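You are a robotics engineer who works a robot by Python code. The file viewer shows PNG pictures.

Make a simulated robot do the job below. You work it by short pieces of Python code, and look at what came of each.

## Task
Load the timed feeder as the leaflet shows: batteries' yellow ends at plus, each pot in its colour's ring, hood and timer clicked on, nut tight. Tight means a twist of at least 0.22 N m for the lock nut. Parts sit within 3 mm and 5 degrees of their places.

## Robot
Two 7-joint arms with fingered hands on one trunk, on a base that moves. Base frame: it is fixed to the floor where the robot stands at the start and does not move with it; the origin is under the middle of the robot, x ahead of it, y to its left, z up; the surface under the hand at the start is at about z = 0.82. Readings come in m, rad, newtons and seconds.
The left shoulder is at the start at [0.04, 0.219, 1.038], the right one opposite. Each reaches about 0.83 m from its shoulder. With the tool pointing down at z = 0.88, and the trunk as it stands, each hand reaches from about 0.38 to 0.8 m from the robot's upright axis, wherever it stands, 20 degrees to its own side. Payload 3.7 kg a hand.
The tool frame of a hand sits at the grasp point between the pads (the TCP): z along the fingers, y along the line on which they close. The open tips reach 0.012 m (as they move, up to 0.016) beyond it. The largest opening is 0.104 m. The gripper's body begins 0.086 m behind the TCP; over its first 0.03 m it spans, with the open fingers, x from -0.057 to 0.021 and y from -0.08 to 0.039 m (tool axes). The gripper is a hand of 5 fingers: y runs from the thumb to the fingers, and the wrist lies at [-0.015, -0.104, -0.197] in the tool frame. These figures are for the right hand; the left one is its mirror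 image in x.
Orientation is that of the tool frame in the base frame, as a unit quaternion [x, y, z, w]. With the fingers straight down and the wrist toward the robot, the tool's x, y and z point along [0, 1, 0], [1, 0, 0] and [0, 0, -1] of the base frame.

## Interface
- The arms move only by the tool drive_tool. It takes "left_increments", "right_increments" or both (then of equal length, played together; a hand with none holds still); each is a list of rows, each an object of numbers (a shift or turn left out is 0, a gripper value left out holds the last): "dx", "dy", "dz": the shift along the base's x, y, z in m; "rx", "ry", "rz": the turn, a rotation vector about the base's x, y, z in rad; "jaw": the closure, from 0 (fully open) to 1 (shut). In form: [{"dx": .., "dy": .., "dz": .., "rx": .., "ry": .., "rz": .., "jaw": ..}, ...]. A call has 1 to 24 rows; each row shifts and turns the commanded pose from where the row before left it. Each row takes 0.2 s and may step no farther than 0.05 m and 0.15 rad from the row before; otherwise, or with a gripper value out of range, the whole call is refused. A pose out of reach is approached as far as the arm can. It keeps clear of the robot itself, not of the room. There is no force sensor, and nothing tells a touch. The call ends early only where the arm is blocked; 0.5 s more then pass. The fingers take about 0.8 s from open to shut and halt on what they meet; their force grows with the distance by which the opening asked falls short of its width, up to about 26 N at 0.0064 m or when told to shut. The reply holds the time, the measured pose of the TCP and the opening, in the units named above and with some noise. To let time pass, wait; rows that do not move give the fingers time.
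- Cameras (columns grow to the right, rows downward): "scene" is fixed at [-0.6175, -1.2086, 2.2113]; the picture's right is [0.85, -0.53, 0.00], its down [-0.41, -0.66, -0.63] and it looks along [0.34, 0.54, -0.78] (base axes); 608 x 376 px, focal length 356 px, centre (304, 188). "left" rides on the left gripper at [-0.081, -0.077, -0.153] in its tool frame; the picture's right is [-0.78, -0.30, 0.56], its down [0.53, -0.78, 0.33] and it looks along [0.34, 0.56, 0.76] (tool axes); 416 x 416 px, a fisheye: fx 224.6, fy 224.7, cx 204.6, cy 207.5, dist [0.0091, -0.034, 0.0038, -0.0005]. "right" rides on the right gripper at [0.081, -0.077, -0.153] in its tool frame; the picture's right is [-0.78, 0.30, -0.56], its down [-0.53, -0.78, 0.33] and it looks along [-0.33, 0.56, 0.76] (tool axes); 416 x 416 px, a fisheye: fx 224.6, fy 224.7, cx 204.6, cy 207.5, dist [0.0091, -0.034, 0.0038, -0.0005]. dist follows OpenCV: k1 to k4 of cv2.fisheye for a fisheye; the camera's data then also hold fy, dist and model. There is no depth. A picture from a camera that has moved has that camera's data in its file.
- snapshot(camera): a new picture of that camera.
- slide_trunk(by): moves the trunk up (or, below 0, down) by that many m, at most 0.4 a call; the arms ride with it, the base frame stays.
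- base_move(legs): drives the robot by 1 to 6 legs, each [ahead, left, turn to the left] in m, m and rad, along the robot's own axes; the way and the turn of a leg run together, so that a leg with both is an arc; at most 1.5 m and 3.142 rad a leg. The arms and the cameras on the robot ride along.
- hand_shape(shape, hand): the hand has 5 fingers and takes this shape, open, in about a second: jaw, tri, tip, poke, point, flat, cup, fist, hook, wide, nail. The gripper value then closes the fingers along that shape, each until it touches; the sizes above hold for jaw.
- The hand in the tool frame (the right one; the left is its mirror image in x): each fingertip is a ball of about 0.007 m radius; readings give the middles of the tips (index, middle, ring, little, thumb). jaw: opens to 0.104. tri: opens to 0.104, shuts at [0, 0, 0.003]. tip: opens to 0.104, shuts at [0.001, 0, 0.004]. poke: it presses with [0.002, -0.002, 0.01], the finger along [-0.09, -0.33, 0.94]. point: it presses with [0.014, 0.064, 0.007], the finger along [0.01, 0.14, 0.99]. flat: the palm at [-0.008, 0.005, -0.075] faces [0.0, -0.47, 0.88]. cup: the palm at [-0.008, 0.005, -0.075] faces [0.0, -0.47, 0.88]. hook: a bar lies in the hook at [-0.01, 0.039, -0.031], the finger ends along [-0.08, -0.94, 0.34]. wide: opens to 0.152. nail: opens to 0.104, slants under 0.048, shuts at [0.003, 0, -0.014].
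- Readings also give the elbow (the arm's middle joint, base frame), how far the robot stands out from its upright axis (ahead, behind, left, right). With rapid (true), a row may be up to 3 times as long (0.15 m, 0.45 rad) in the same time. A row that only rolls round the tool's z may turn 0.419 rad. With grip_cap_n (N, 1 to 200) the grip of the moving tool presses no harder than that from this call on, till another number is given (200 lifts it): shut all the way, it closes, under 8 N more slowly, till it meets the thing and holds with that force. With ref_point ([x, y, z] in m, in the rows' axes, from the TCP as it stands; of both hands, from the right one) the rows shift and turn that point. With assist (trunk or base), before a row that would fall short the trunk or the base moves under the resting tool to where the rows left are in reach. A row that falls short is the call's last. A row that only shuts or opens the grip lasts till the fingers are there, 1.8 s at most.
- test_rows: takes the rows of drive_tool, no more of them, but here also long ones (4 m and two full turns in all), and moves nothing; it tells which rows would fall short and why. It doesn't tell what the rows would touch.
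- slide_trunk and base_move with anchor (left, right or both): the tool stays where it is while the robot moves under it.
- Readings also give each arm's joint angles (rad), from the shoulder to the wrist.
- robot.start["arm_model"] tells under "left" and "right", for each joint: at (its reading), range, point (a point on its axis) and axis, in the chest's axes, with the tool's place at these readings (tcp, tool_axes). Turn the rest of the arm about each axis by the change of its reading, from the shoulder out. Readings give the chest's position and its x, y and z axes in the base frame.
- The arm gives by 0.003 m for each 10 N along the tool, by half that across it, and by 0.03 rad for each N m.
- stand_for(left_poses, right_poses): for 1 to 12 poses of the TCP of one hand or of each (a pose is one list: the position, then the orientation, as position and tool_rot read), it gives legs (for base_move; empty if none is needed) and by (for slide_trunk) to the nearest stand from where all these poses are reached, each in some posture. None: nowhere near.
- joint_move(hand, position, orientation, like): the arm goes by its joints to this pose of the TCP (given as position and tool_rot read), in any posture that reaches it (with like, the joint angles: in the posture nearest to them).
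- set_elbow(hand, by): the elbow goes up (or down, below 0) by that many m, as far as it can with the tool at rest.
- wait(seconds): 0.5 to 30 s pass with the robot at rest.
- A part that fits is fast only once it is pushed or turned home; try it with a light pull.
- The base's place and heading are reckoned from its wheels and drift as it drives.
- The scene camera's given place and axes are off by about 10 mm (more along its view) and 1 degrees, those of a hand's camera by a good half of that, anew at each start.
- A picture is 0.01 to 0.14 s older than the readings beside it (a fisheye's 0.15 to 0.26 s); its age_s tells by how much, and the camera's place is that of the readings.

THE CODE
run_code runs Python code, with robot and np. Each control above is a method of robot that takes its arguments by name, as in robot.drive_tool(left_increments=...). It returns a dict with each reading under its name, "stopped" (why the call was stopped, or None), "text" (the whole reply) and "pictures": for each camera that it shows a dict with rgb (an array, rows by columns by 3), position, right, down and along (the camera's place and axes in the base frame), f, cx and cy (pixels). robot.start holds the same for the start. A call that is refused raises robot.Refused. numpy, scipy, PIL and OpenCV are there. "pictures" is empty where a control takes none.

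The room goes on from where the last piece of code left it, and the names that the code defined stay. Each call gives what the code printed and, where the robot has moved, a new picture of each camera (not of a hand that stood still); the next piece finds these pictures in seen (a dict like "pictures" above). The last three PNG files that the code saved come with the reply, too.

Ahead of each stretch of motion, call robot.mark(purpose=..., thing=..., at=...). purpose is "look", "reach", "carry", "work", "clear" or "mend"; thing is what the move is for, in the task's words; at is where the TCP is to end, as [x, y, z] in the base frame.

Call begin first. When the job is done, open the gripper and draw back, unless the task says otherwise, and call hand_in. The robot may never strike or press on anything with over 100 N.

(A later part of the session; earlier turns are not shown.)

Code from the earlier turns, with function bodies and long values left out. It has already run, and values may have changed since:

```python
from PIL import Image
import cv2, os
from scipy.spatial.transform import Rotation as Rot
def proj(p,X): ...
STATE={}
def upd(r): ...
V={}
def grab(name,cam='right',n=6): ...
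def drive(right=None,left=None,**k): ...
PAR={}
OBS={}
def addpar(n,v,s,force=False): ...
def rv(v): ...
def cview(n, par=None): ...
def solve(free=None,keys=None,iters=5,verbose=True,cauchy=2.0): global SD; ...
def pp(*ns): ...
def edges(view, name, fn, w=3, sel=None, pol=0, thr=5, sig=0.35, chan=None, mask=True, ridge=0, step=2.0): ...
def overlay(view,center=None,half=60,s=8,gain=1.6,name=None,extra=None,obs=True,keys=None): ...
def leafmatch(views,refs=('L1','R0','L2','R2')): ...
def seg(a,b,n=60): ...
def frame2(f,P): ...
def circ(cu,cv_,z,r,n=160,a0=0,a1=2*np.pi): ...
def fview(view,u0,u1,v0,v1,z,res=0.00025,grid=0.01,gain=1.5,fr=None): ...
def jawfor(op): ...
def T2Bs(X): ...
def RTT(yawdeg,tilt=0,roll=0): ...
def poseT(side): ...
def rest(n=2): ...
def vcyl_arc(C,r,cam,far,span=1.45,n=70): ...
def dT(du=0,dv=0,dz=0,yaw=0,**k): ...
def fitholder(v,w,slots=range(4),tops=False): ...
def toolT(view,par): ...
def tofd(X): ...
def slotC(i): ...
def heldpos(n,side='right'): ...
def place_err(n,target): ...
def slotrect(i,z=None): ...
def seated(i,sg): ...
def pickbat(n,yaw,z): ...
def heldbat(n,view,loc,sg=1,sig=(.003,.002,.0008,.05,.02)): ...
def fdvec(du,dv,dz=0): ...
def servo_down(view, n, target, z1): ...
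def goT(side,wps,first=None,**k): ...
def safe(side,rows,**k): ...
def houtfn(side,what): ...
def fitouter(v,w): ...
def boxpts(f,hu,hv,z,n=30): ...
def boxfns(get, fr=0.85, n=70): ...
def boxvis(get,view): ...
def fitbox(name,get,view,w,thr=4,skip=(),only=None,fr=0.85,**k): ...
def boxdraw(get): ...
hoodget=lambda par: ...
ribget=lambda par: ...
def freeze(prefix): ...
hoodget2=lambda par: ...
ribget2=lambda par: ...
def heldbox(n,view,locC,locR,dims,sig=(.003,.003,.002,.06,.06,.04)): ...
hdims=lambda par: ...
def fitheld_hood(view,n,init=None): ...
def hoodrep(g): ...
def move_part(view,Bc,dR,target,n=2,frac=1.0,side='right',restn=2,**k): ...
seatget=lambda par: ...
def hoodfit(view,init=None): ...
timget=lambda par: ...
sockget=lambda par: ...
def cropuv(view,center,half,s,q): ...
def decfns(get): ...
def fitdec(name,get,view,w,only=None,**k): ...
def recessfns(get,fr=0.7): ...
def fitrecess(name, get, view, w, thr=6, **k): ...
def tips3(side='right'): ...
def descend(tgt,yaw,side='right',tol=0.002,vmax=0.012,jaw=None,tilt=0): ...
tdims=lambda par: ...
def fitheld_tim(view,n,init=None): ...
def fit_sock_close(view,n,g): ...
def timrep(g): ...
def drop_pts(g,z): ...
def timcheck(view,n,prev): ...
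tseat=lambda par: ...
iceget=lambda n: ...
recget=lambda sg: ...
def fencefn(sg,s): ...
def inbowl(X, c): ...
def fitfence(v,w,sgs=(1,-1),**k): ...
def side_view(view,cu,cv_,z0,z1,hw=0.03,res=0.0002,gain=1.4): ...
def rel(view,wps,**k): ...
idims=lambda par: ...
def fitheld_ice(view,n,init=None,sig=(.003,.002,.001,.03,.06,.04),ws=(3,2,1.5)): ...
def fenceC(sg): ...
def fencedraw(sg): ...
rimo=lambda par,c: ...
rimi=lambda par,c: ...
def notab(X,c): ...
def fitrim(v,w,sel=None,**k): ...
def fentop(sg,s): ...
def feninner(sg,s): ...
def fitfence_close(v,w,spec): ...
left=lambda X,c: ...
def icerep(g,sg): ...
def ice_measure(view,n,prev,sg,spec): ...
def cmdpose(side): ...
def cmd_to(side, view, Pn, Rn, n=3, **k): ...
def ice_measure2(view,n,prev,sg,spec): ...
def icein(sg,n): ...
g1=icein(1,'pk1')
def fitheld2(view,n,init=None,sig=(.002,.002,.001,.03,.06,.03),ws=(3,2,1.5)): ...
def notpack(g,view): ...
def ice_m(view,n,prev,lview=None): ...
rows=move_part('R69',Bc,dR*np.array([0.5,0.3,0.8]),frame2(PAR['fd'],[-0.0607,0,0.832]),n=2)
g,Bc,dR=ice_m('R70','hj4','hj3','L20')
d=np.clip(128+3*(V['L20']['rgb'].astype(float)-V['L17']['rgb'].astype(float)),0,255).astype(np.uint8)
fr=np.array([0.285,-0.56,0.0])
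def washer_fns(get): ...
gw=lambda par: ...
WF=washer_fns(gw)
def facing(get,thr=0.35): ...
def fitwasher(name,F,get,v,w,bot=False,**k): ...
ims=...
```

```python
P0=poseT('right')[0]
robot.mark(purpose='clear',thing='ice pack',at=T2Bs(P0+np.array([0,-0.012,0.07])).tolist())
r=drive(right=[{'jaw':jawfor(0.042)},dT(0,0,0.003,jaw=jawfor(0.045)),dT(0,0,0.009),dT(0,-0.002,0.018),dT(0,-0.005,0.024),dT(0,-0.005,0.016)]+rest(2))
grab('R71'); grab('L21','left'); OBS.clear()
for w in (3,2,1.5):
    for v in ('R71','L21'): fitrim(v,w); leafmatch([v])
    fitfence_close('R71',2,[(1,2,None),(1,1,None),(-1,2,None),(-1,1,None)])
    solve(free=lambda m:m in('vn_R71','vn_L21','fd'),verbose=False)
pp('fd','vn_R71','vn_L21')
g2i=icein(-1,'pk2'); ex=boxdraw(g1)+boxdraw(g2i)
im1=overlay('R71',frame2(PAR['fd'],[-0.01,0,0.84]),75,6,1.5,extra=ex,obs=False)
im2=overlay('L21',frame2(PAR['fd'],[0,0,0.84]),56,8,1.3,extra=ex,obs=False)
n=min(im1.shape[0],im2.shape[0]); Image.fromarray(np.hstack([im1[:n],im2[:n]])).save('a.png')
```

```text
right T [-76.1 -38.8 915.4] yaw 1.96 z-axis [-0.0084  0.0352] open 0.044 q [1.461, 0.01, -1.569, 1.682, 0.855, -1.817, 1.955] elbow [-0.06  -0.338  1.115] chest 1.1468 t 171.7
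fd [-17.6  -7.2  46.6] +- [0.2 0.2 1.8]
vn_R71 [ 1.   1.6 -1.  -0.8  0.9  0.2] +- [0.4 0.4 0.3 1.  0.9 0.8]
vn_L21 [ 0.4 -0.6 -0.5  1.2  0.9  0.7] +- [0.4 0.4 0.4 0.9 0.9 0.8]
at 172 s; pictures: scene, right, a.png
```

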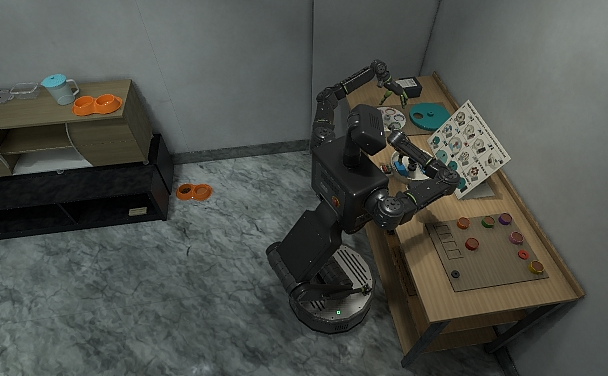

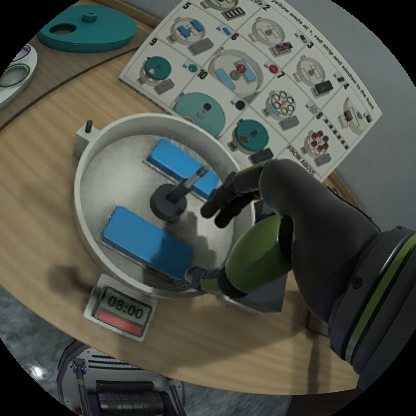

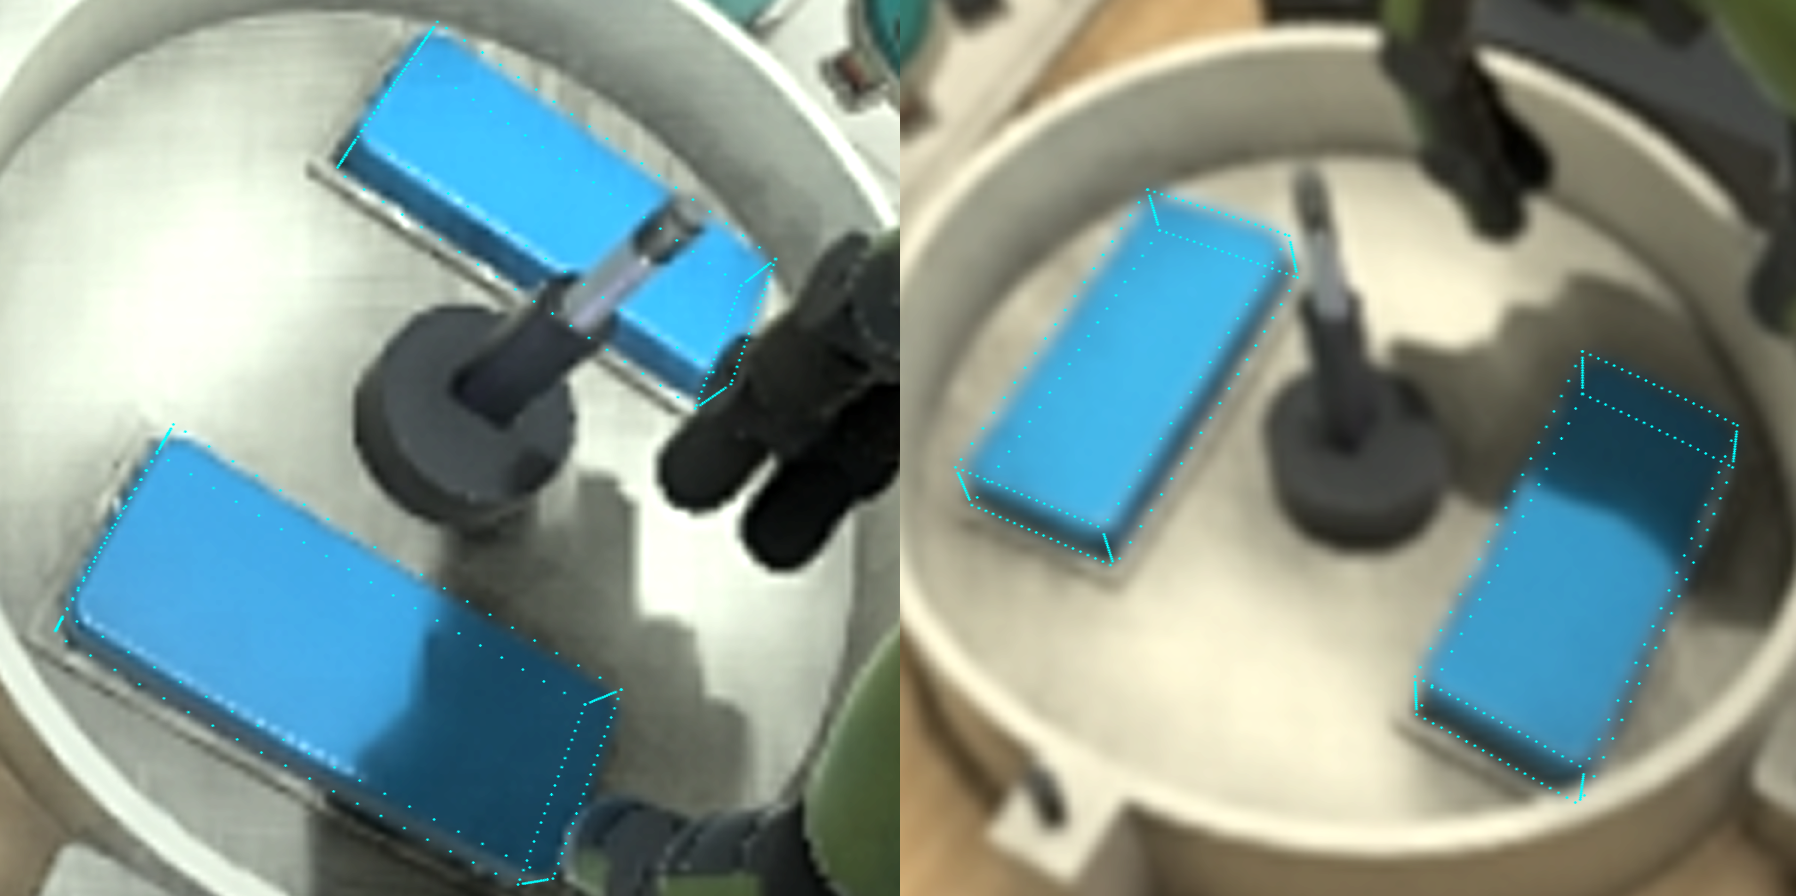

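```python
psi=-35.0; Wc=PAR['wa'][:2]
rows=goT('right',[(-0.035,-0.15,0.95,-5),(0.13,-0.41,0.95,-24),(Wc[0]-0.008,Wc[1]+0.008,0.905,psi),(Wc[0],Wc[1],0.872,psi)],vmax=0.048,jaw={3:jawfor(0.05)})
print(len(rows)); t=robot.test_rows(right_increments=rows); print(t['text'][:200])
if 'every row is in reach' in t['text']:
    robot.mark(purpose='reach',thing='red washer',at=T2Bs([Wc[0],Wc[1],0.835]).tolist())
    upd(robot.hand_shape(shape='nail',hand='right')); print(np.array(STATE['right_fingertips']))
    r=drive(right=rows+rest(2)); print(np.array(STATE['right_fingertips']))
    grab('R72'); overlay('R72',(200,240),80,7,1.6,name='a.png',extra=[f(PAR,None)[::2] for f in WF.values()])
```

```text
18
every row is in reach
right fingertips at the last pose, as now bent (base frame): [[0.6, -1.074, 0.869], [0.584, -1.083, 0.869], [0.551, -1.061, 0.929], [0.541, -1.066, 0.935], [0.559, -1.027, 0.87]]
[[ 0.0005  0.0588  0.0021]
 [-0.0088 -0.0026 -0.0454]
 [-0.025  -0.0061 -0.0556]
 [-0.0359 -0.0081 -0.062 ]
 [ 0.     -0.0598  0.0019]]
right T [ 279.1 -561.5  872.5] yaw -34.90 z-axis [0.0015 0.0012] open 0.0492 q [1.518, 1.0, -1.766, 1.131, 0.998, -1.117, 1.347] elbow [-0.078 -0.64   1.139] chest 1.1497 t 177.5
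[[ 0.0009  0.0326 -0.0137]
 [-0.0095 -0.0041 -0.0481]
 [-0.0254 -0.0071 -0.0554]
 [-0.0359 -0.0081 -0.062 ]
 [ 0.0002 -0.0333 -0.0129]]
at 178 s; pictures: scene, right, a.png
```

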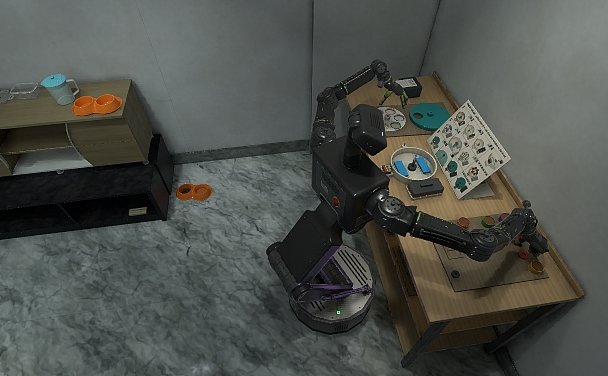

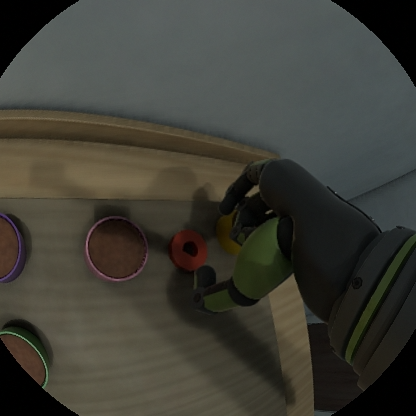

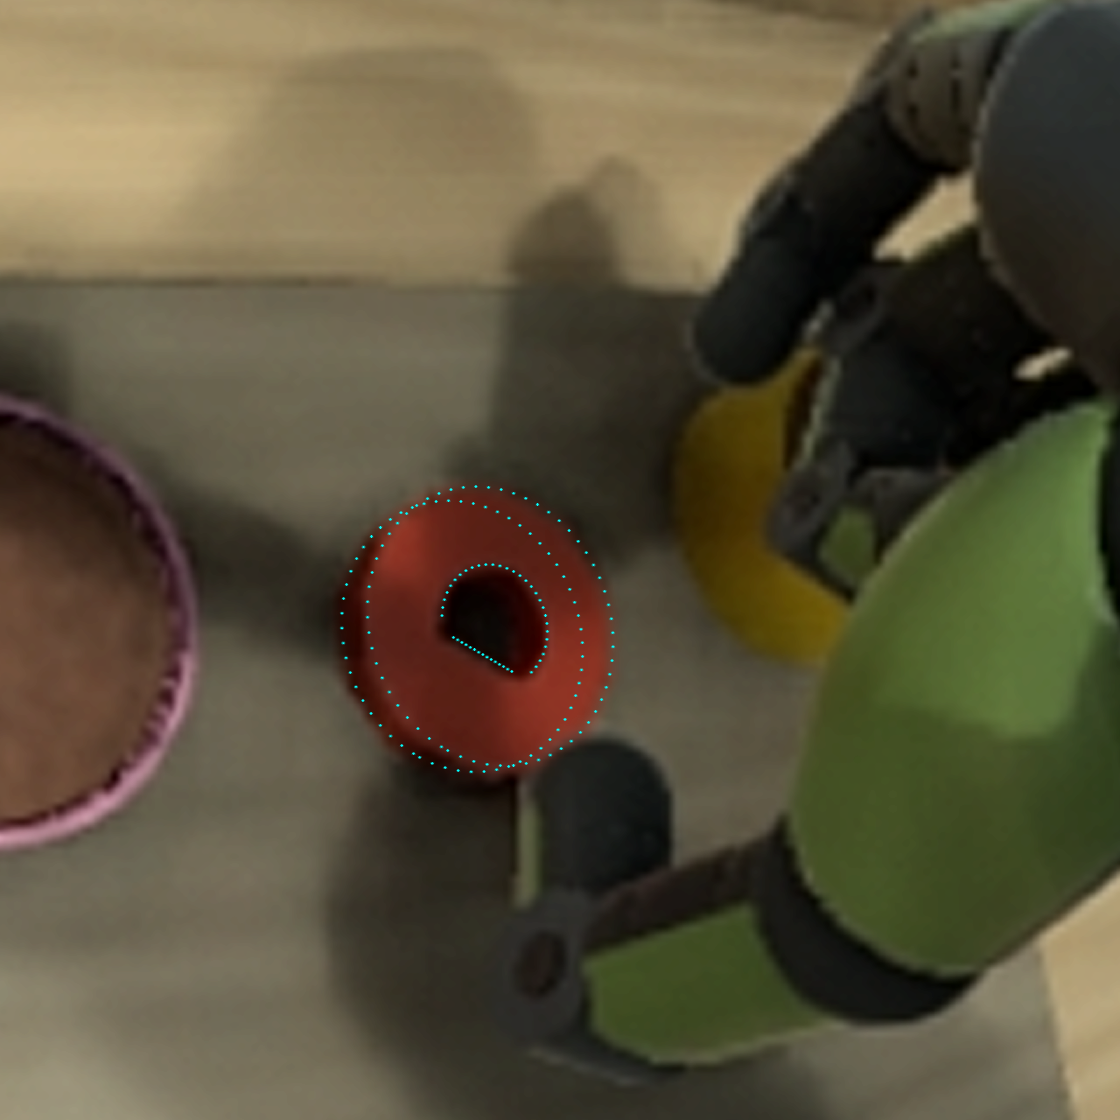

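```python
addpar('wa',PAR['wa'].copy(),[.002,.002,.01],force=True); OBS.clear()
for w in (2,1.5,1.2):
    fitwasher('wa',WF,gw,'R72',w); solve(free=lambda m:m=='wa',verbose=False)
pp('wa'); Wc=PAR['wa'][:2]; psi=np.degrees(PAR['wa'][2])-180; print(psi)
upd(robot.hand_shape(shape='tri',hand='right'))
Rn=RTT(psi,-1.0)
rows=cmd_to('right','R72',np.r_[Wc,0.862],Rn,3); rows[0]['jaw']=jawfor(0.051)
r=drive(right=rows+[dT(0,0,-0.007),dT(0,0,-0.006)]+rest(2)); print(tips3())
grab('R73'); OBS.clear()
for w in (2,1.5,1.2):
    fitwasher('wa',WF,gw,'R73',w); solve(free=lambda m:m=='vn_R73',verbose=False)
pp('vn_R73'); P,R=toolT('R73',PAR); print('washer top in tool',((gw(PAR)[0]-P)@R*1000).round(1), P*1000, cmdpose('right')[0]*1000)
overlay('R73',(200,240),70,8,1.8,name='a.png')
```

```text
wa [ 278.7 -563.5 2532.4] +- [0.1 0.1 9.7]
-34.90258481761856
right T [ 277.9 -561.8  848.4] yaw -36.28 z-axis [0.0086 0.0073] open 0.0506 q [1.466, 0.988, -1.765, 1.117, 0.976, -1.084, 1.407] elbow [-0.074 -0.636  1.126] chest 1.1497 t 180.6
[[8.7, 32.8, 4.1], [-8.1, 33.0, 3.6], [0.1, -32.9, 3.1]]
vn_R73 [-1.1  0.5 -0.6 -0.6 -0.8  0.1] +- [0.3 0.3 0.6 1.4 1.4 1.5]
washer top in tool [-1.8  2.8  8.4] [ 277.45838378 -560.43910307  847.98648268] [ 278.18199108 -562.42792089  849.01435416]
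at 181 s; pictures: scene, right, a.png
```

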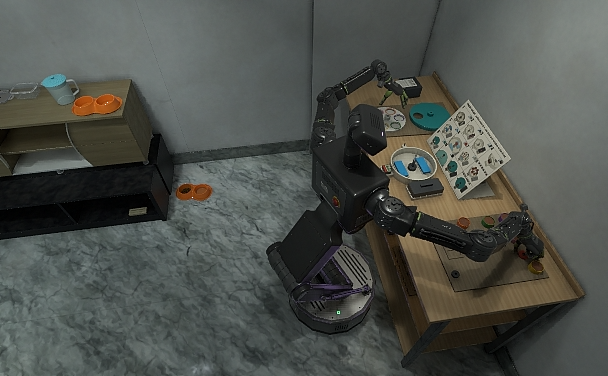

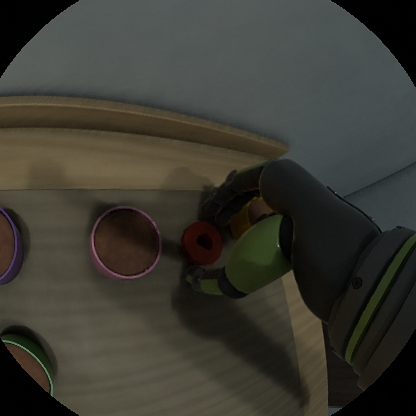

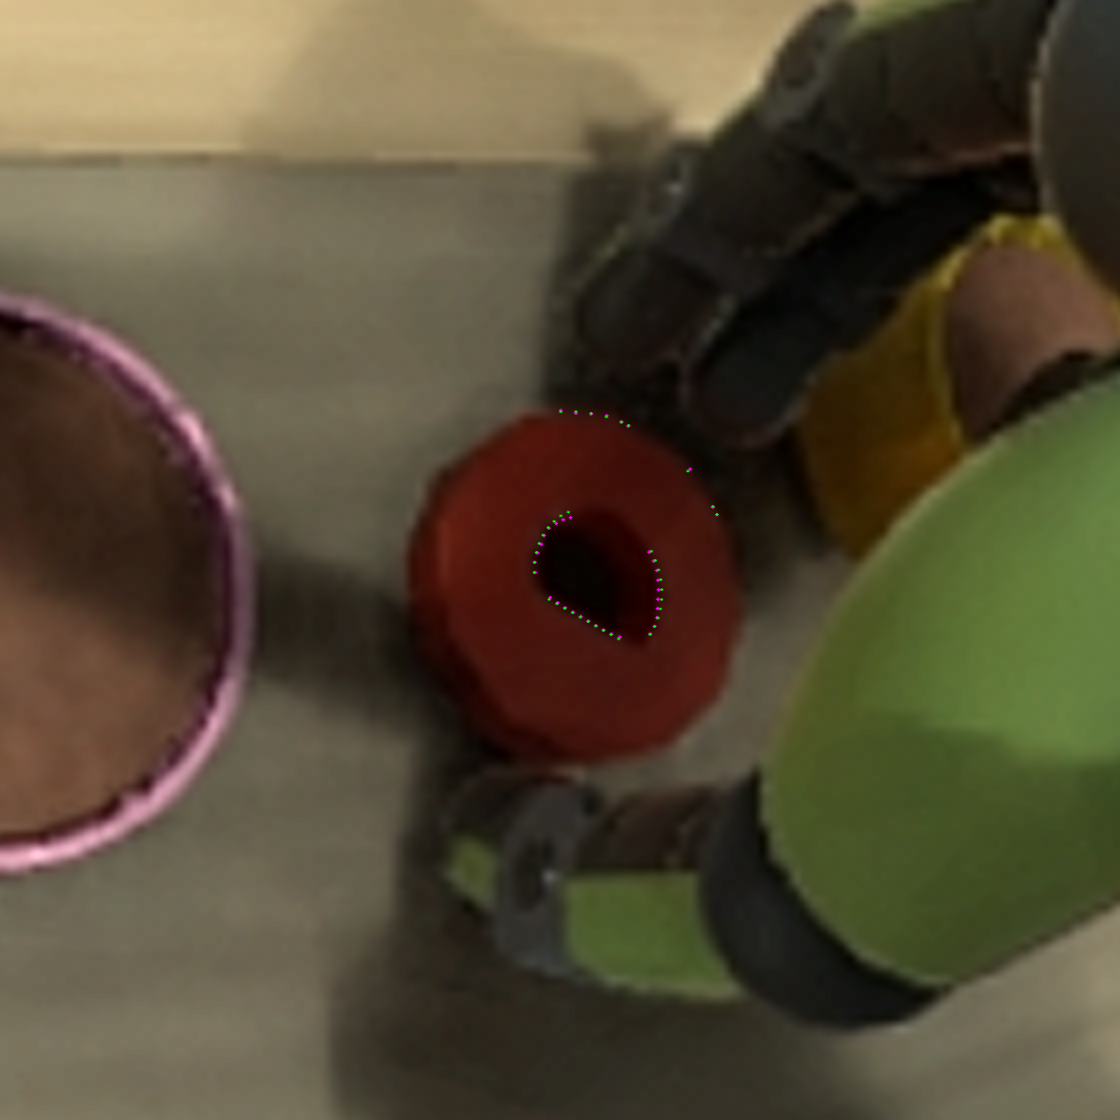

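```python
d=R@np.array([-0.0018,0.0024,0]); 
r=drive(right=[dT(d[0],d[1],-0.0025,yaw=1.0),dT(0,0,-0.0038)]+rest(2)); print(tips3())
grab('R74'); OBS.clear()
for w in (2,1.5,1.2):
    fitwasher('wa',WF,gw,'R74',w,mask=False); solve(free=lambda m:m=='vn_R74',verbose=False)
pp('vn_R74'); P,R=toolT('R74',PAR); print('washer top in tool',((gw(PAR)[0]-P)@R*1000).round(1), P*1000, cmdpose('right')[0]*1000)
overlay('R74',(200,240),70,8,1.8,name='a.png')
```

```text
right T [ 278.7 -565.2  843.5] yaw -35.30 z-axis [0.0083 0.007 ] open 0.0511 q [1.454, 0.991, -1.763, 1.105, 0.977, -1.056, 1.388] elbow [-0.076 -0.632  1.125] chest 1.1497 t 181.5
[[8.4, 33.1, 3.8], [-8.1, 33.0, 3.6], [0.1, -32.9, 3.1]]
vn_R74 [-0.8  0.8 -0.1 -0.8 -0.7  0.1] +- [0.3 0.3 0.5 1.4 1.4 1.5]
washer top in tool [1.2 0.  3.2] [ 277.97126715 -564.48541918  842.69884596] [ 278.81086606 -565.41235439  842.61950736]
at 182 s; pictures: scene, right, a.png
```

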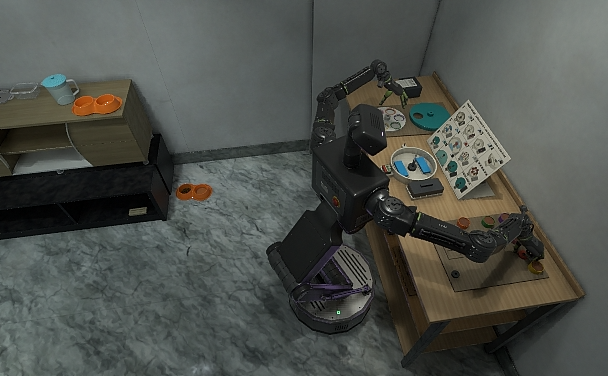

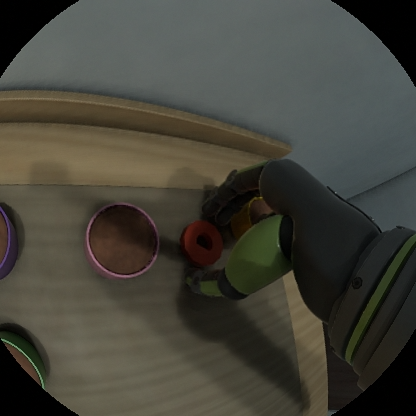

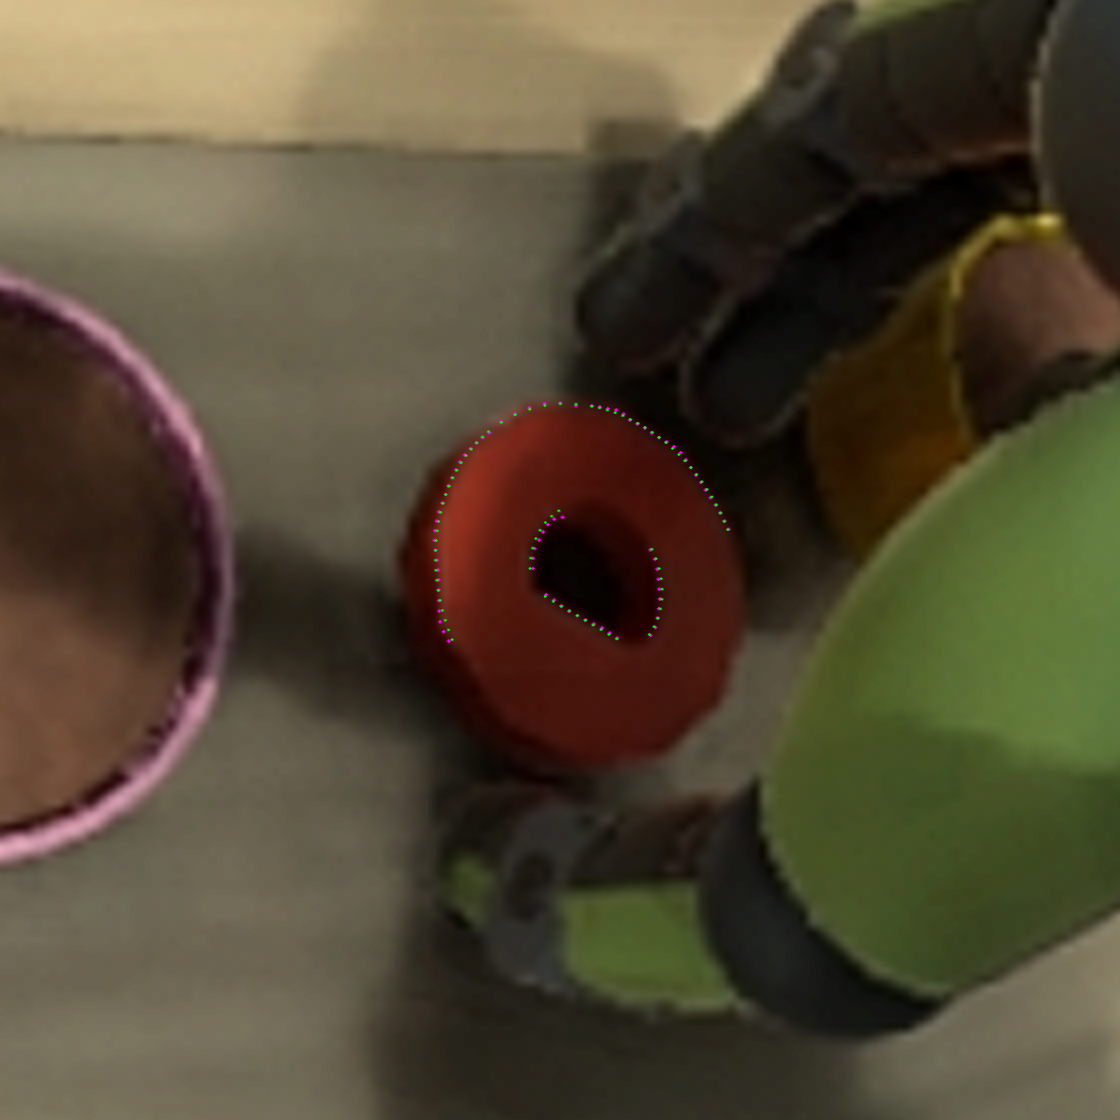

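```python
d=R@np.array([0.0007,0,0])
r=drive(right=[dT(d[0],d[1],-0.0009),{'jaw':jawfor(0.028)}]+rest(1),grip_cap_n=6); print(tips3())
robot.mark(purpose='carry',thing='red washer',at=T2Bs(frame2(PAR['fd'],[0,0,0.86])).tolist())
r=drive(right=[dT(0,0,0.006),dT(0,0,0.008),dT(0,0,0.010)]+rest(2)); print(tips3())
grab('R75'); cview('R75')
wlocR=Rot.from_matrix(R.T@gw(PAR)[1]).as_matrix(); print(wlocR.round(3))
def heldpart(n,view,locR,init,sig):
    addpar(n,init,sig,force=True); cview(view)
    def get(par):
        P,R=toolT(view,par); h=par[n]; return P+R@h[:3],R@rv(h[3:])@locR
    return get
gh=heldpart('hw0','R75',wlocR,[0,0,0.003,0,0,0],[.002,.002,.0015,.06,.06,.06]); HF=washer_fns(gh); OBS.clear()
for w in (2.5,2,1.5,1.2):
    fitwasher('hw0',HF,gh,'R75',w,mask=False); solve(free=lambda m:m=='hw0',verbose=False)
pp('hw0')
overlay('R75',(203,243),45,12,2.2,name='a.png',extra=[HF['bot'](PAR,None)[::2]])
```

```text
right T [ 278.7 -563.5  842. ] yaw -35.36 z-axis [0.0059 0.0066] open 0.039 q [1.503, 0.988, -1.838, 1.108, 1.012, -1.044, 1.398] elbow [-0.076 -0.633  1.127] chest 1.1439 t 183.0
[[8.9, 26.9, 4.4], [-9.4, 27.6, 2.6], [0.2, -23.6, 2.0]]
right T [ 279.  -563.9  866.6] yaw -35.23 z-axis [0.0071 0.0066] open 0.0371 q [1.546, 1.007, -1.817, 1.136, 1.019, -1.094, 1.367] elbow [-0.078 -0.641  1.138] chest 1.1439 t 184.1
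[[9.3, 26.6, 3.1], [-8.8, 25.8, 3.4], [-0.1, -24.0, 2.5]]
[[-0.007 -1.     0.011]
 [-1.     0.007  0.002]
 [-0.002 -0.011 -1.   ]]
hw0 [  1.8   0.5   0.4  59.2   7.9 -68.2] +- [ 0.5  0.7  1.2 27.5 27.  50.8]
at 184 s; pictures: scene, right, a.png
```

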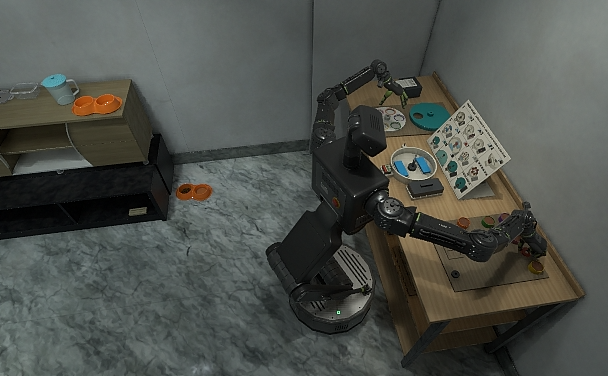

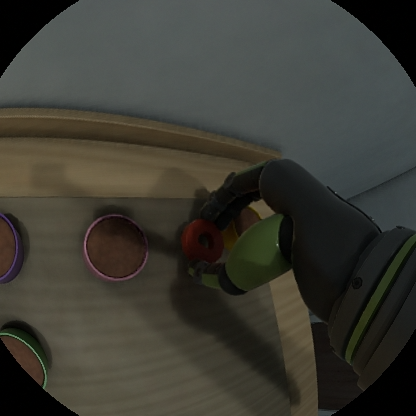

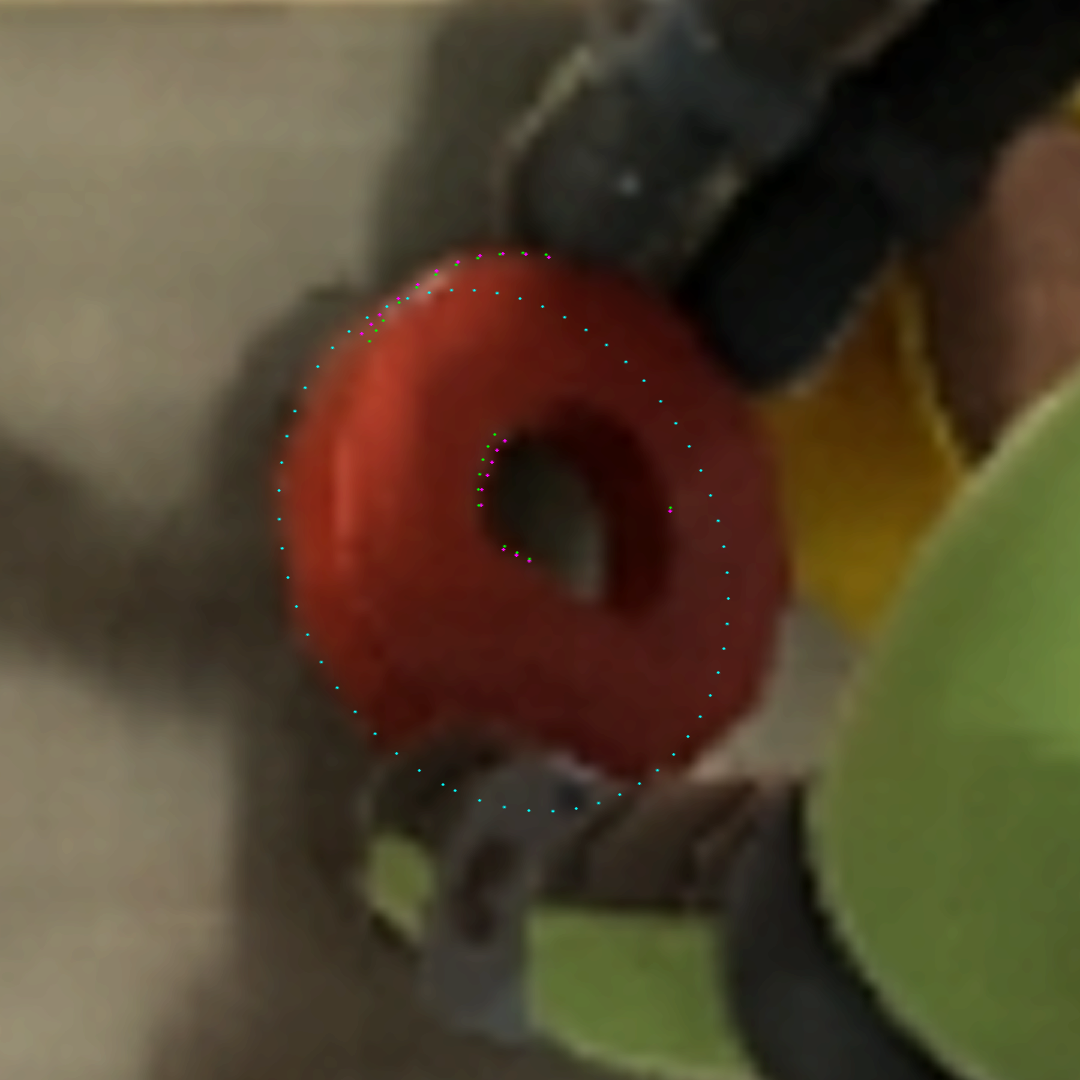

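```python
fy=np.degrees(PAR['fd'][2]); F=PAR['fd'][:2]
rows=goT('right',[(0.262,-0.545,0.905,-33),(0.12,-0.38,0.955,-20),(0.0,-0.10,0.968,0),(F[0],F[1]-0.004,0.96,fy),(F[0],F[1],0.946,fy)],vmax=0.042)
print(len(rows)); r=safe('right',rows+rest(2)); print(tips3())
grab('R76'); grab('L22','left')
overlay('R76',(203,243),60,9,1.5,name='a.png',obs=False)
overlay('L22',np.r_[F,0.935],40,12,1.3,name='b.png',obs=False)
```

```text
18
right T [-15.8  -7.  944.4] yaw 2.58 z-axis [0.001 0.004] open 0.0366 q [1.618, -0.049, -1.649, 1.391, 0.997, -1.635, 1.782] elbow [-0.069 -0.319  1.159] chest 1.148 t 188.8
[[9.3, 26.6, 3.1], [-8.8, 25.8, 3.4], [0.3, -24.5, 2.7]]
at 189 s; pictures: scene, right, a.png, b.png
```

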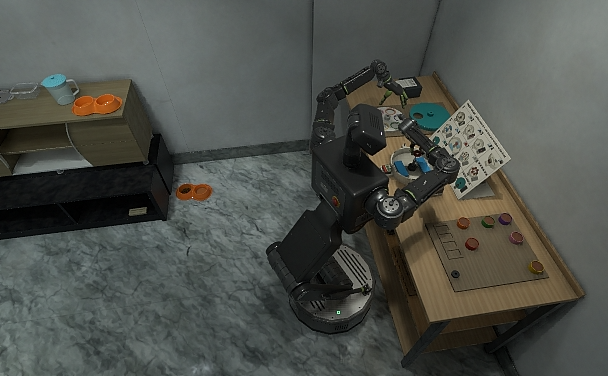

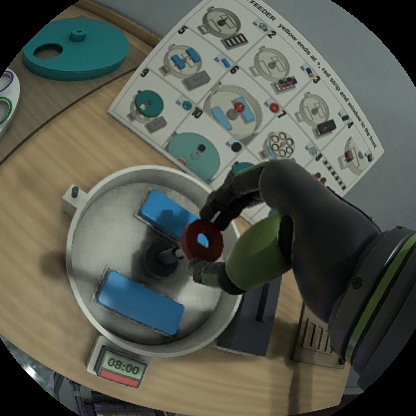

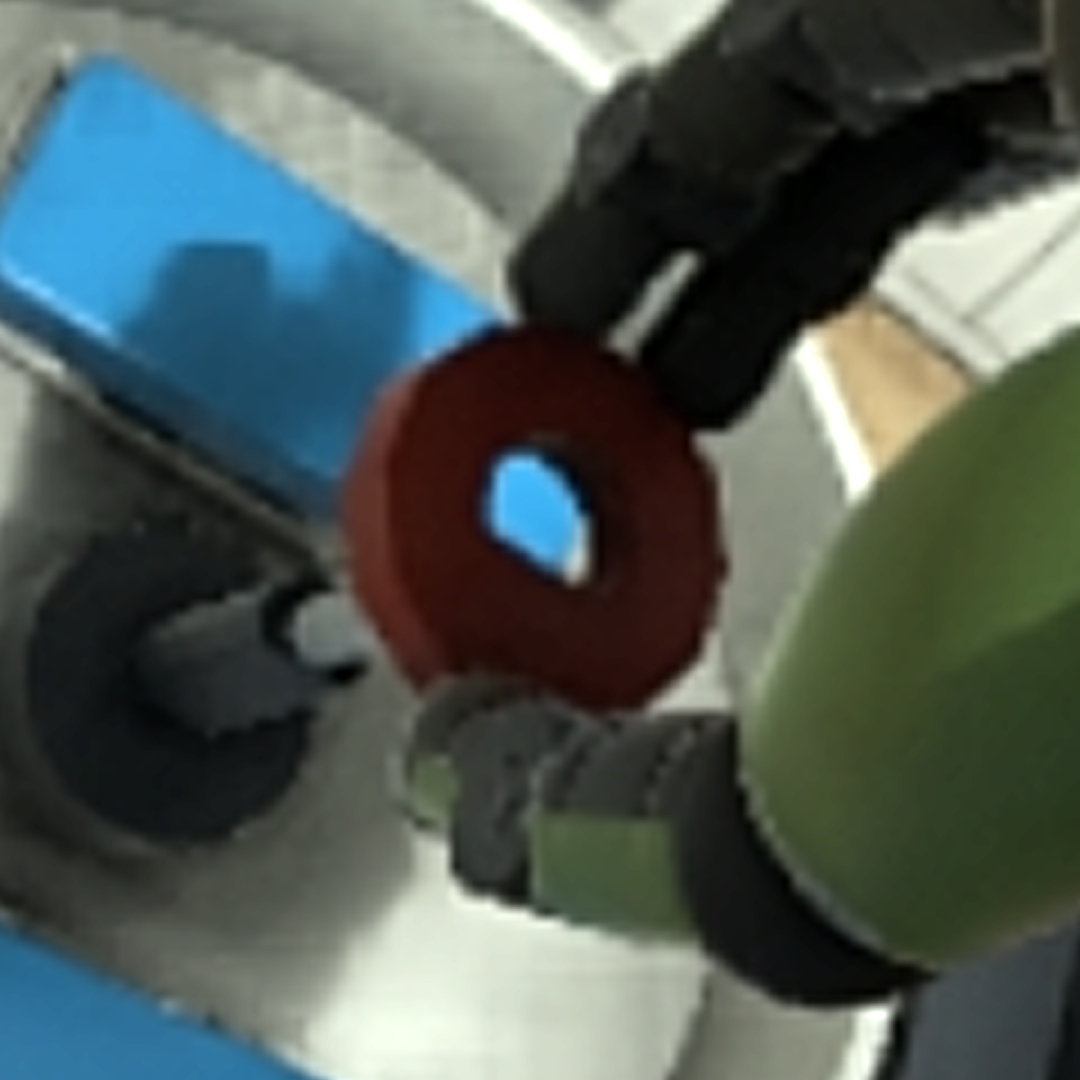

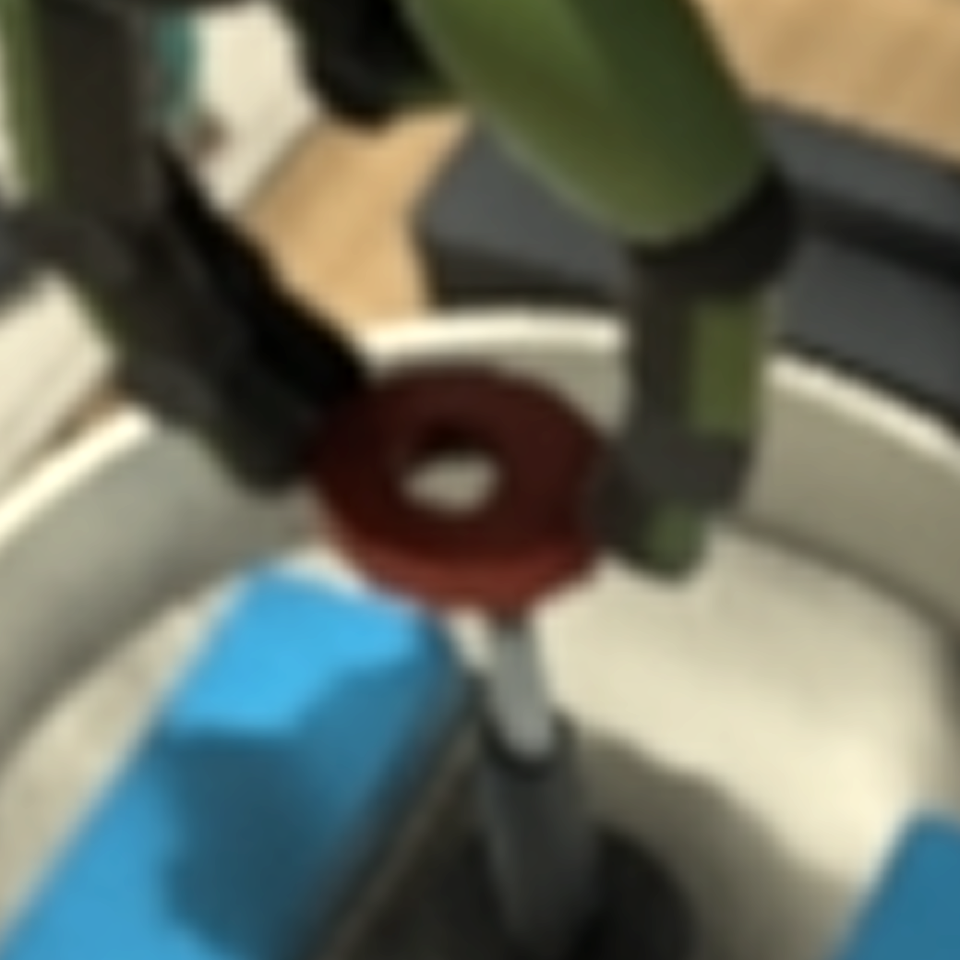

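```python
OBS.clear()
addpar('sp',[0.004,0.0074,0.0043,0.888,0.9255,0.848,0.0215],[.001,.001,.001,.002,.002,.002,.002],force=True)
addpar('spo',[0,0,0],[.001,.001,.02],force=True)
def spF(par): return np.r_[frame2(par['fd'],[par['spo'][0],par['spo'][1],0])[:2],par['fd'][2]+par['spo'][2]]
def dsec(par,n=80):
    r,f=par['sp'][1],par['sp'][2]; a0=np.arccos(f/r); a=np.linspace(-np.pi+a0,np.pi-a0,n); return np.c_[r*np.cos(a),r*np.sin(a),np.zeros(n)]
def sil(kind,s,z0,z1):
    def f(par,c):
        Fm=spF(par)
        pts=frame2(Fm,dsec(par,400) if kind=='D' else circ(0,0,0,par['sp'][0],400))
        d=pts[:,:2]-c['position'][:2]; d0=Fm[:2]-c['position'][:2]
        ang=np.arctan2(d0[0]*d[:,1]-d0[1]*d[:,0],d@d0); p=pts[np.argmax(s*ang)]
        return seg(np.r_[p[:2],z0],np.r_[p[:2],z1],50)
    return f
SPF=dict(r1=sil('r',1,0.897,0.921),r2=sil('r',-1,0.897,0.921),d1=sil('D',1,0.856,0.885),d2=sil('D',-1,0.856,0.885),
  dtop=lambda par,c:frame2(spF(par),dsec(par)+[0,0,par['sp'][3]]),
  dflat=lambda par,c:frame2(spF(par),seg([-par['sp'][2],-.005,par['sp'][3]],[-par['sp'][2],.005,par['sp'][3]],30)),
  bflat=lambda par,c:frame2(spF(par),seg([-par['sp'][2],-.005,par['sp'][5]],[-par['sp'][2],.005,par['sp'][5]],30)),
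  rtop=lambda par,c:vcyl_arc(np.r_[spF(par)[:2],par['sp'][4]],par['sp'][0],c['position'],True,1.2,30),
  hub=lambda par,c:vcyl_arc(np.r_[spF(par)[:2],par['sp'][5]],par['sp'][6],c['position'],True,1.45,80))
def notrod(X,c):
    uv=proj(c,X); a,b=proj(c,np.array([np.r_[spF(PAR)[:2],0.888],np.r_[spF(PAR)[:2],0.925]])); t=(b-a)/np.linalg.norm(b-a)
    rr=c['f']*0.0058/np.linalg.norm(c['position']-X.mean(0)); q=uv-a
    return ~((np.abs(q@[t[1],-t[0]])<rr)&(q@t>-1))
def notshaft(X,c):
    uv=proj(c,X); a,b=proj(c,np.array([np.r_[spF(PAR)[:2],0.848],np.r_[spF(PAR)[:2],0.925]])); t=(b-a)/np.linalg.norm(b-a)
    rr=c['f']*0.012/np.linalg.norm(c['position']-X.mean(0)); return np.abs((uv-a)@[t[1],-t[0]])>rr
def fitsp(v,w,only=None,sel=None,**k):
    for e,f in SPF.items():
        if only and e not in only: continue
        s0={'dtop':notrod,'hub':notshaft}.get(e)
        s=(lambda X,c,s0=s0:(s0(X,c) if s0 else np.ones(len(X),bool))&(sel(X,c) if sel else True))
        edges(v,'sp'+e,f,w=w,thr=5,step=1.5,sel=s,**k)
SVW={'R61':['r1','r2','d1','d2','dtop','rtop'],'R63':['r1','r2','d1','d2','dtop','rtop','hub'],'R67':['r1','r2','d1','d2','rtop','bflat'],'R68':['r1','r2','d1','rtop','bflat','hub'],'R71':['r1','r2','d1','d2','rtop','bflat','hub'],'L21':['r1','r2','d1','d2','rtop','hub']}
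for w in (2,1.5,1.2):
    for v,o in SVW.items(): fitsp(v,w,o,mask=False); fitrim(v,1.5); leafmatch([v])
    solve(free=lambda m:m in('sp','spo') or m.startswith('vn_'),verbose=False)
pp('sp','spo')
ims=[overlay(v,frame2(PAR['fd'],[0,0,0.885]),45,6,2.0,keys=lambda k:k[1].startswith('sp')) for v in SVW]
Image.fromarray(np.vstack([np.hstack(ims[:3]),np.hstack(ims[3:])])).save('b.png')
```

```text
sp [  3.9   7.4   4.4 888.3 925.3 847.9  21.3] +- [0.  0.  0.1 0.2 0.1 0.2 0.1]
spo [ 0.1  0.1 -0.9] +- [ 0.1  0.1 17.3]
at 189 s; pictures: b.png
```

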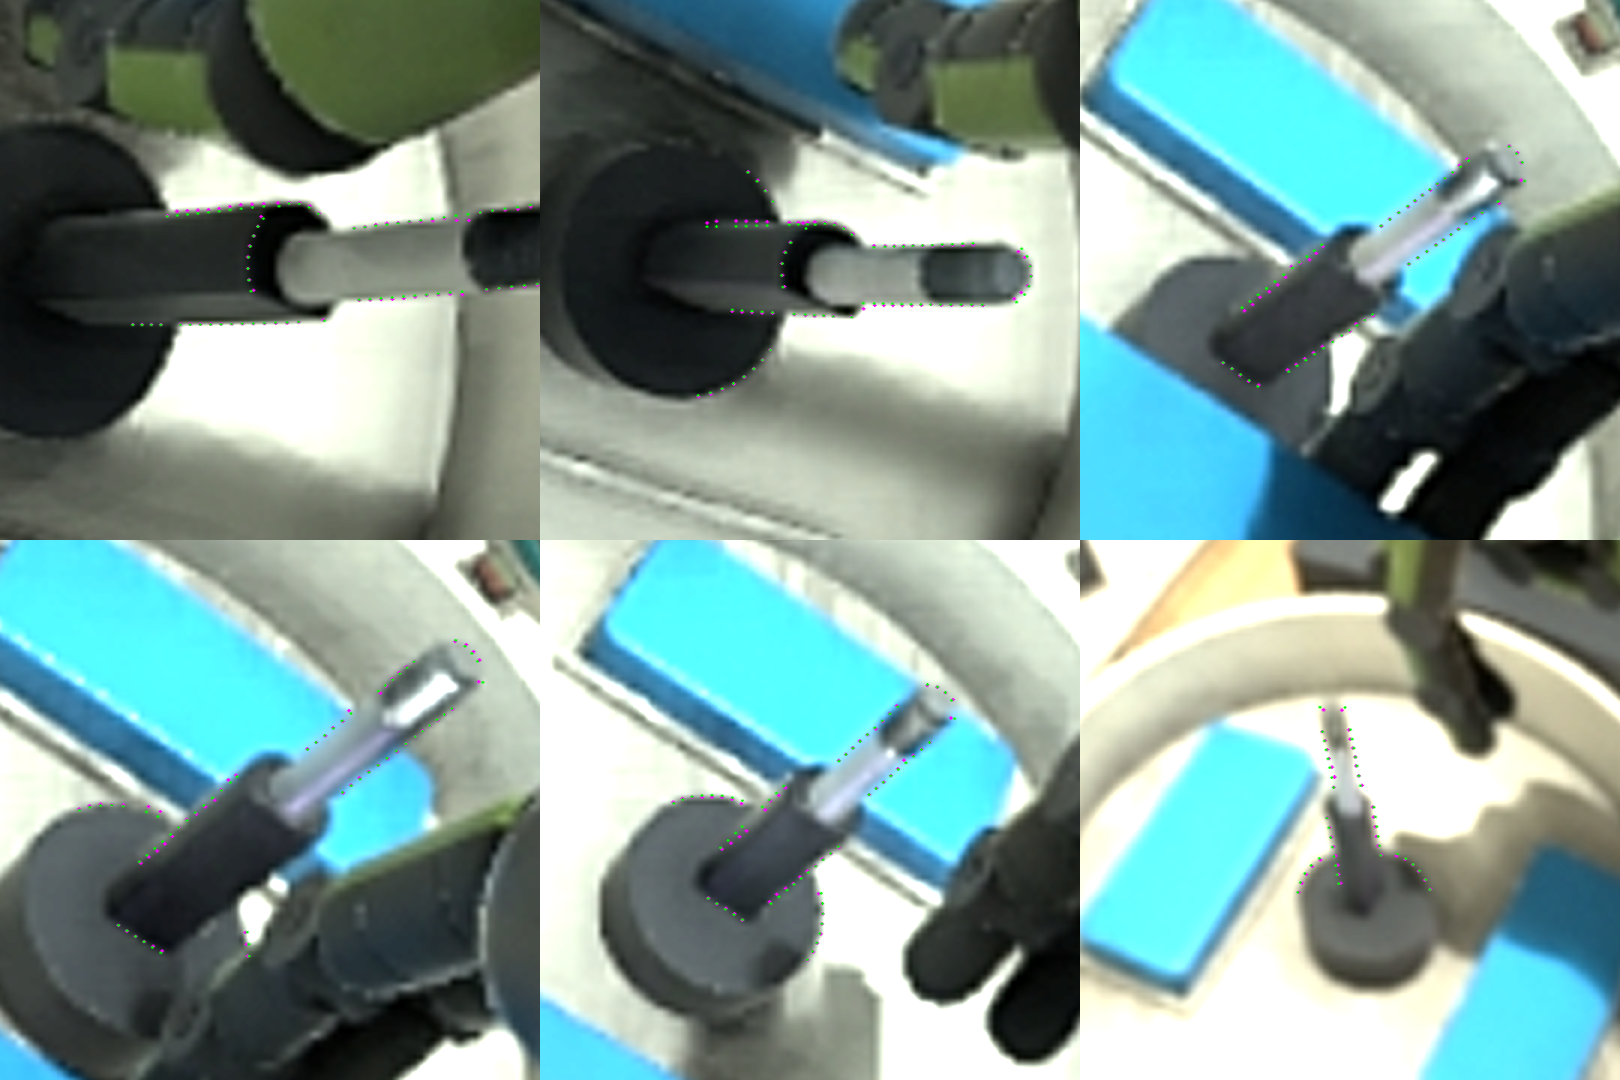

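```python
addpar('wR',[0.0206],[0.0005],force=True)
def wfns2(get):
    def T(par,X): C,R=get(par); return C+X@R.T
    hh=lambda par:par['wdim'][4]-par['wdim'][3]
    def outer(z):
        def f(par,c):
            a=np.linspace(0,2*np.pi,240); r=par['wR'][0]*np.cos(np.pi/12)/np.cos((a+np.pi/12)%(np.pi/6)-np.pi/12)
            return T(par,np.c_[r*np.cos(a),r*np.sin(a),np.full(240,z*hh(par))])
        return f
    def arc(z):
        def f(par,c):
            d=par['wdim']; a=np.linspace(np.radians(62),np.radians(298),90); return T(par,np.c_[d[1]*np.cos(a),d[1]*np.sin(a),np.full(90,z*hh(par))])
        return f
    def flat(z): return lambda par,c:T(par,np.c_[np.full(30,par['wdim'][2]),np.linspace(-.0055,.0055,30),np.full(30,z*hh(par))])
    return dict(top=outer(0),bot=outer(1),arc=arc(0),arcb=arc(1),flat=flat(0))
def facing2(get,lo,hi):
    def sel(X,c):
        C=get(PAR)[0]; n=X-C; n[:,2]=0; n/=np.linalg.norm(n,axis=1)[:,None]; d=c['position']-C; d[2]=0; d/=np.linalg.norm(d)
        s=n@d; return (s>lo)&(s<hi)
    return sel
def awayfingers(view,rmin=0.0125):
    def sel(X,c):
        P,R=toolT(view,PAR); t=P+V[view]['tips'][[0,1,4]]@R.T
        return np.linalg.norm((X[:,None]-t[None])[...,:2],axis=2).min(1)>rmin
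    return sel
AND=lambda *fs:(lambda X,c:np.all([f(X,c) for f in fs],0))
def fitw2(n,F,get,v,w,hv,hole=True):
    af=awayfingers(hv); ch=[0,0.6,0.6]
    edges(v,n+'top',F['top'],w=w,thr=8,step=1,chan=ch,mask=False,sel=AND(af,facing2(get,-2,-0.15)))
    edges(v,n+'bot',F['bot'],w=w,thr=8,step=1,chan=ch,mask=False,sel=AND(af,facing2(get,0.3,2)))
    edges(v,n+'top2',F['top'],w=min(w,1.5),thr=4,step=1,chan=[1,0,0],mask=False,sel=AND(af,facing2(get,0.6,2)))
    if hole:
        edges(v,n+'arc',F['arc'],w=w,thr=10,step=1,chan=ch,mask=False,sel=facing2(get,0.3,2))
        edges(v,n+'arcb',F['arcb'],w=w,thr=10,step=1,chan=ch,mask=False,sel=facing2(get,-2,-0.6))
        edges(v,n+'flat',F['flat'],w=w,thr=10,step=1,chan=ch,mask=False,sel=lambda X,c:np.arange(len(X))>=0)
def notdisc(get,r=0.024):
    def sel(X,c):
        C,R=get(PAR); pts=np.concatenate([proj(c,C+circ(0,0,z,r,40)@R.T) for z in (0.001,-0.009)]).astype(np.float32); hull=cv2.convexHull(pts)
        return np.array([cv2.pointPolygonTest(hull,(float(a),float(b)),True)<0 for a,b in proj(c,X)])
    return sel
def wrep(get):
    C,R=get(PAR); Bc=C+R[:,2]*(PAR['wdim'][4]-PAR['wdim'][3]); Rf=rv([0,0,PAR['fd'][2]+np.pi])
    dR=Rot.from_matrix(Rf@R.T).as_rotvec(); print('washer bottom in feeder',(tofd(Bc)*1000).round(1),'turn needed',np.degrees(dR).round(2)); return Bc,dR
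def wmeas(view,lview,n,init,sig,hole=True,only=('d1','d2','dtop','hub','r1','r2')):
    OBS.clear(); gh=heldpart(n,view,wlocR,init,sig); HF=wfns2(gh); nd=notdisc(gh)
    for w in (2.5,2,1.5,1.2):
        for v in (view,lview):
            fitrim(v,max(w,1.5),sel=nd); leafmatch([v]); fitw2(n,HF,gh,v,w,view,hole=hole and v==view)
            if w<2.5: fitsp(v,w,only,sel=nd)
        solve(free=lambda m:m in(n,'vn_'+view,'vn_'+lview),verbose=False)
    pp(n,'vn_'+view,'vn_'+lview); Bc,dR=wrep(gh)
    im1=overlay(view,gh(PAR)[0]-[0,0,0.008],45,10,1.8); im2=overlay(lview,gh(PAR)[0]-[0,0,0.008],30,15,1.5)
    Image.fromarray(np.hstack([im1,im2])).save('a.png'); return gh,Bc,dR
gh,Bc,dR=wmeas('R76','L22','hw1',[0.001,0.001,0.001,0,0,0],[.002,.002,.002,.08,.08,.08])
```

```text
hw1 [  0.7   1.7   2.9 -31.2  31.4  14.5] +- [ 0.2  0.2  0.4  8.4  6.4 15.8]
vn_R76 [-1.   0.6 -0.8 -2.8  1.   0.3] +- [0.2 0.2 0.1 0.8 0.9 0.4]
vn_L22 [ 0.1 -0.7  0.4 -0.8  1.5 -1.1] +- [0.4 0.3 0.3 0.8 0.9 0.7]
washer bottom in feeder [  2.2   1.3 933.2] turn needed [-1.39  1.6   0.64]
at 189 s; pictures: a.png
```

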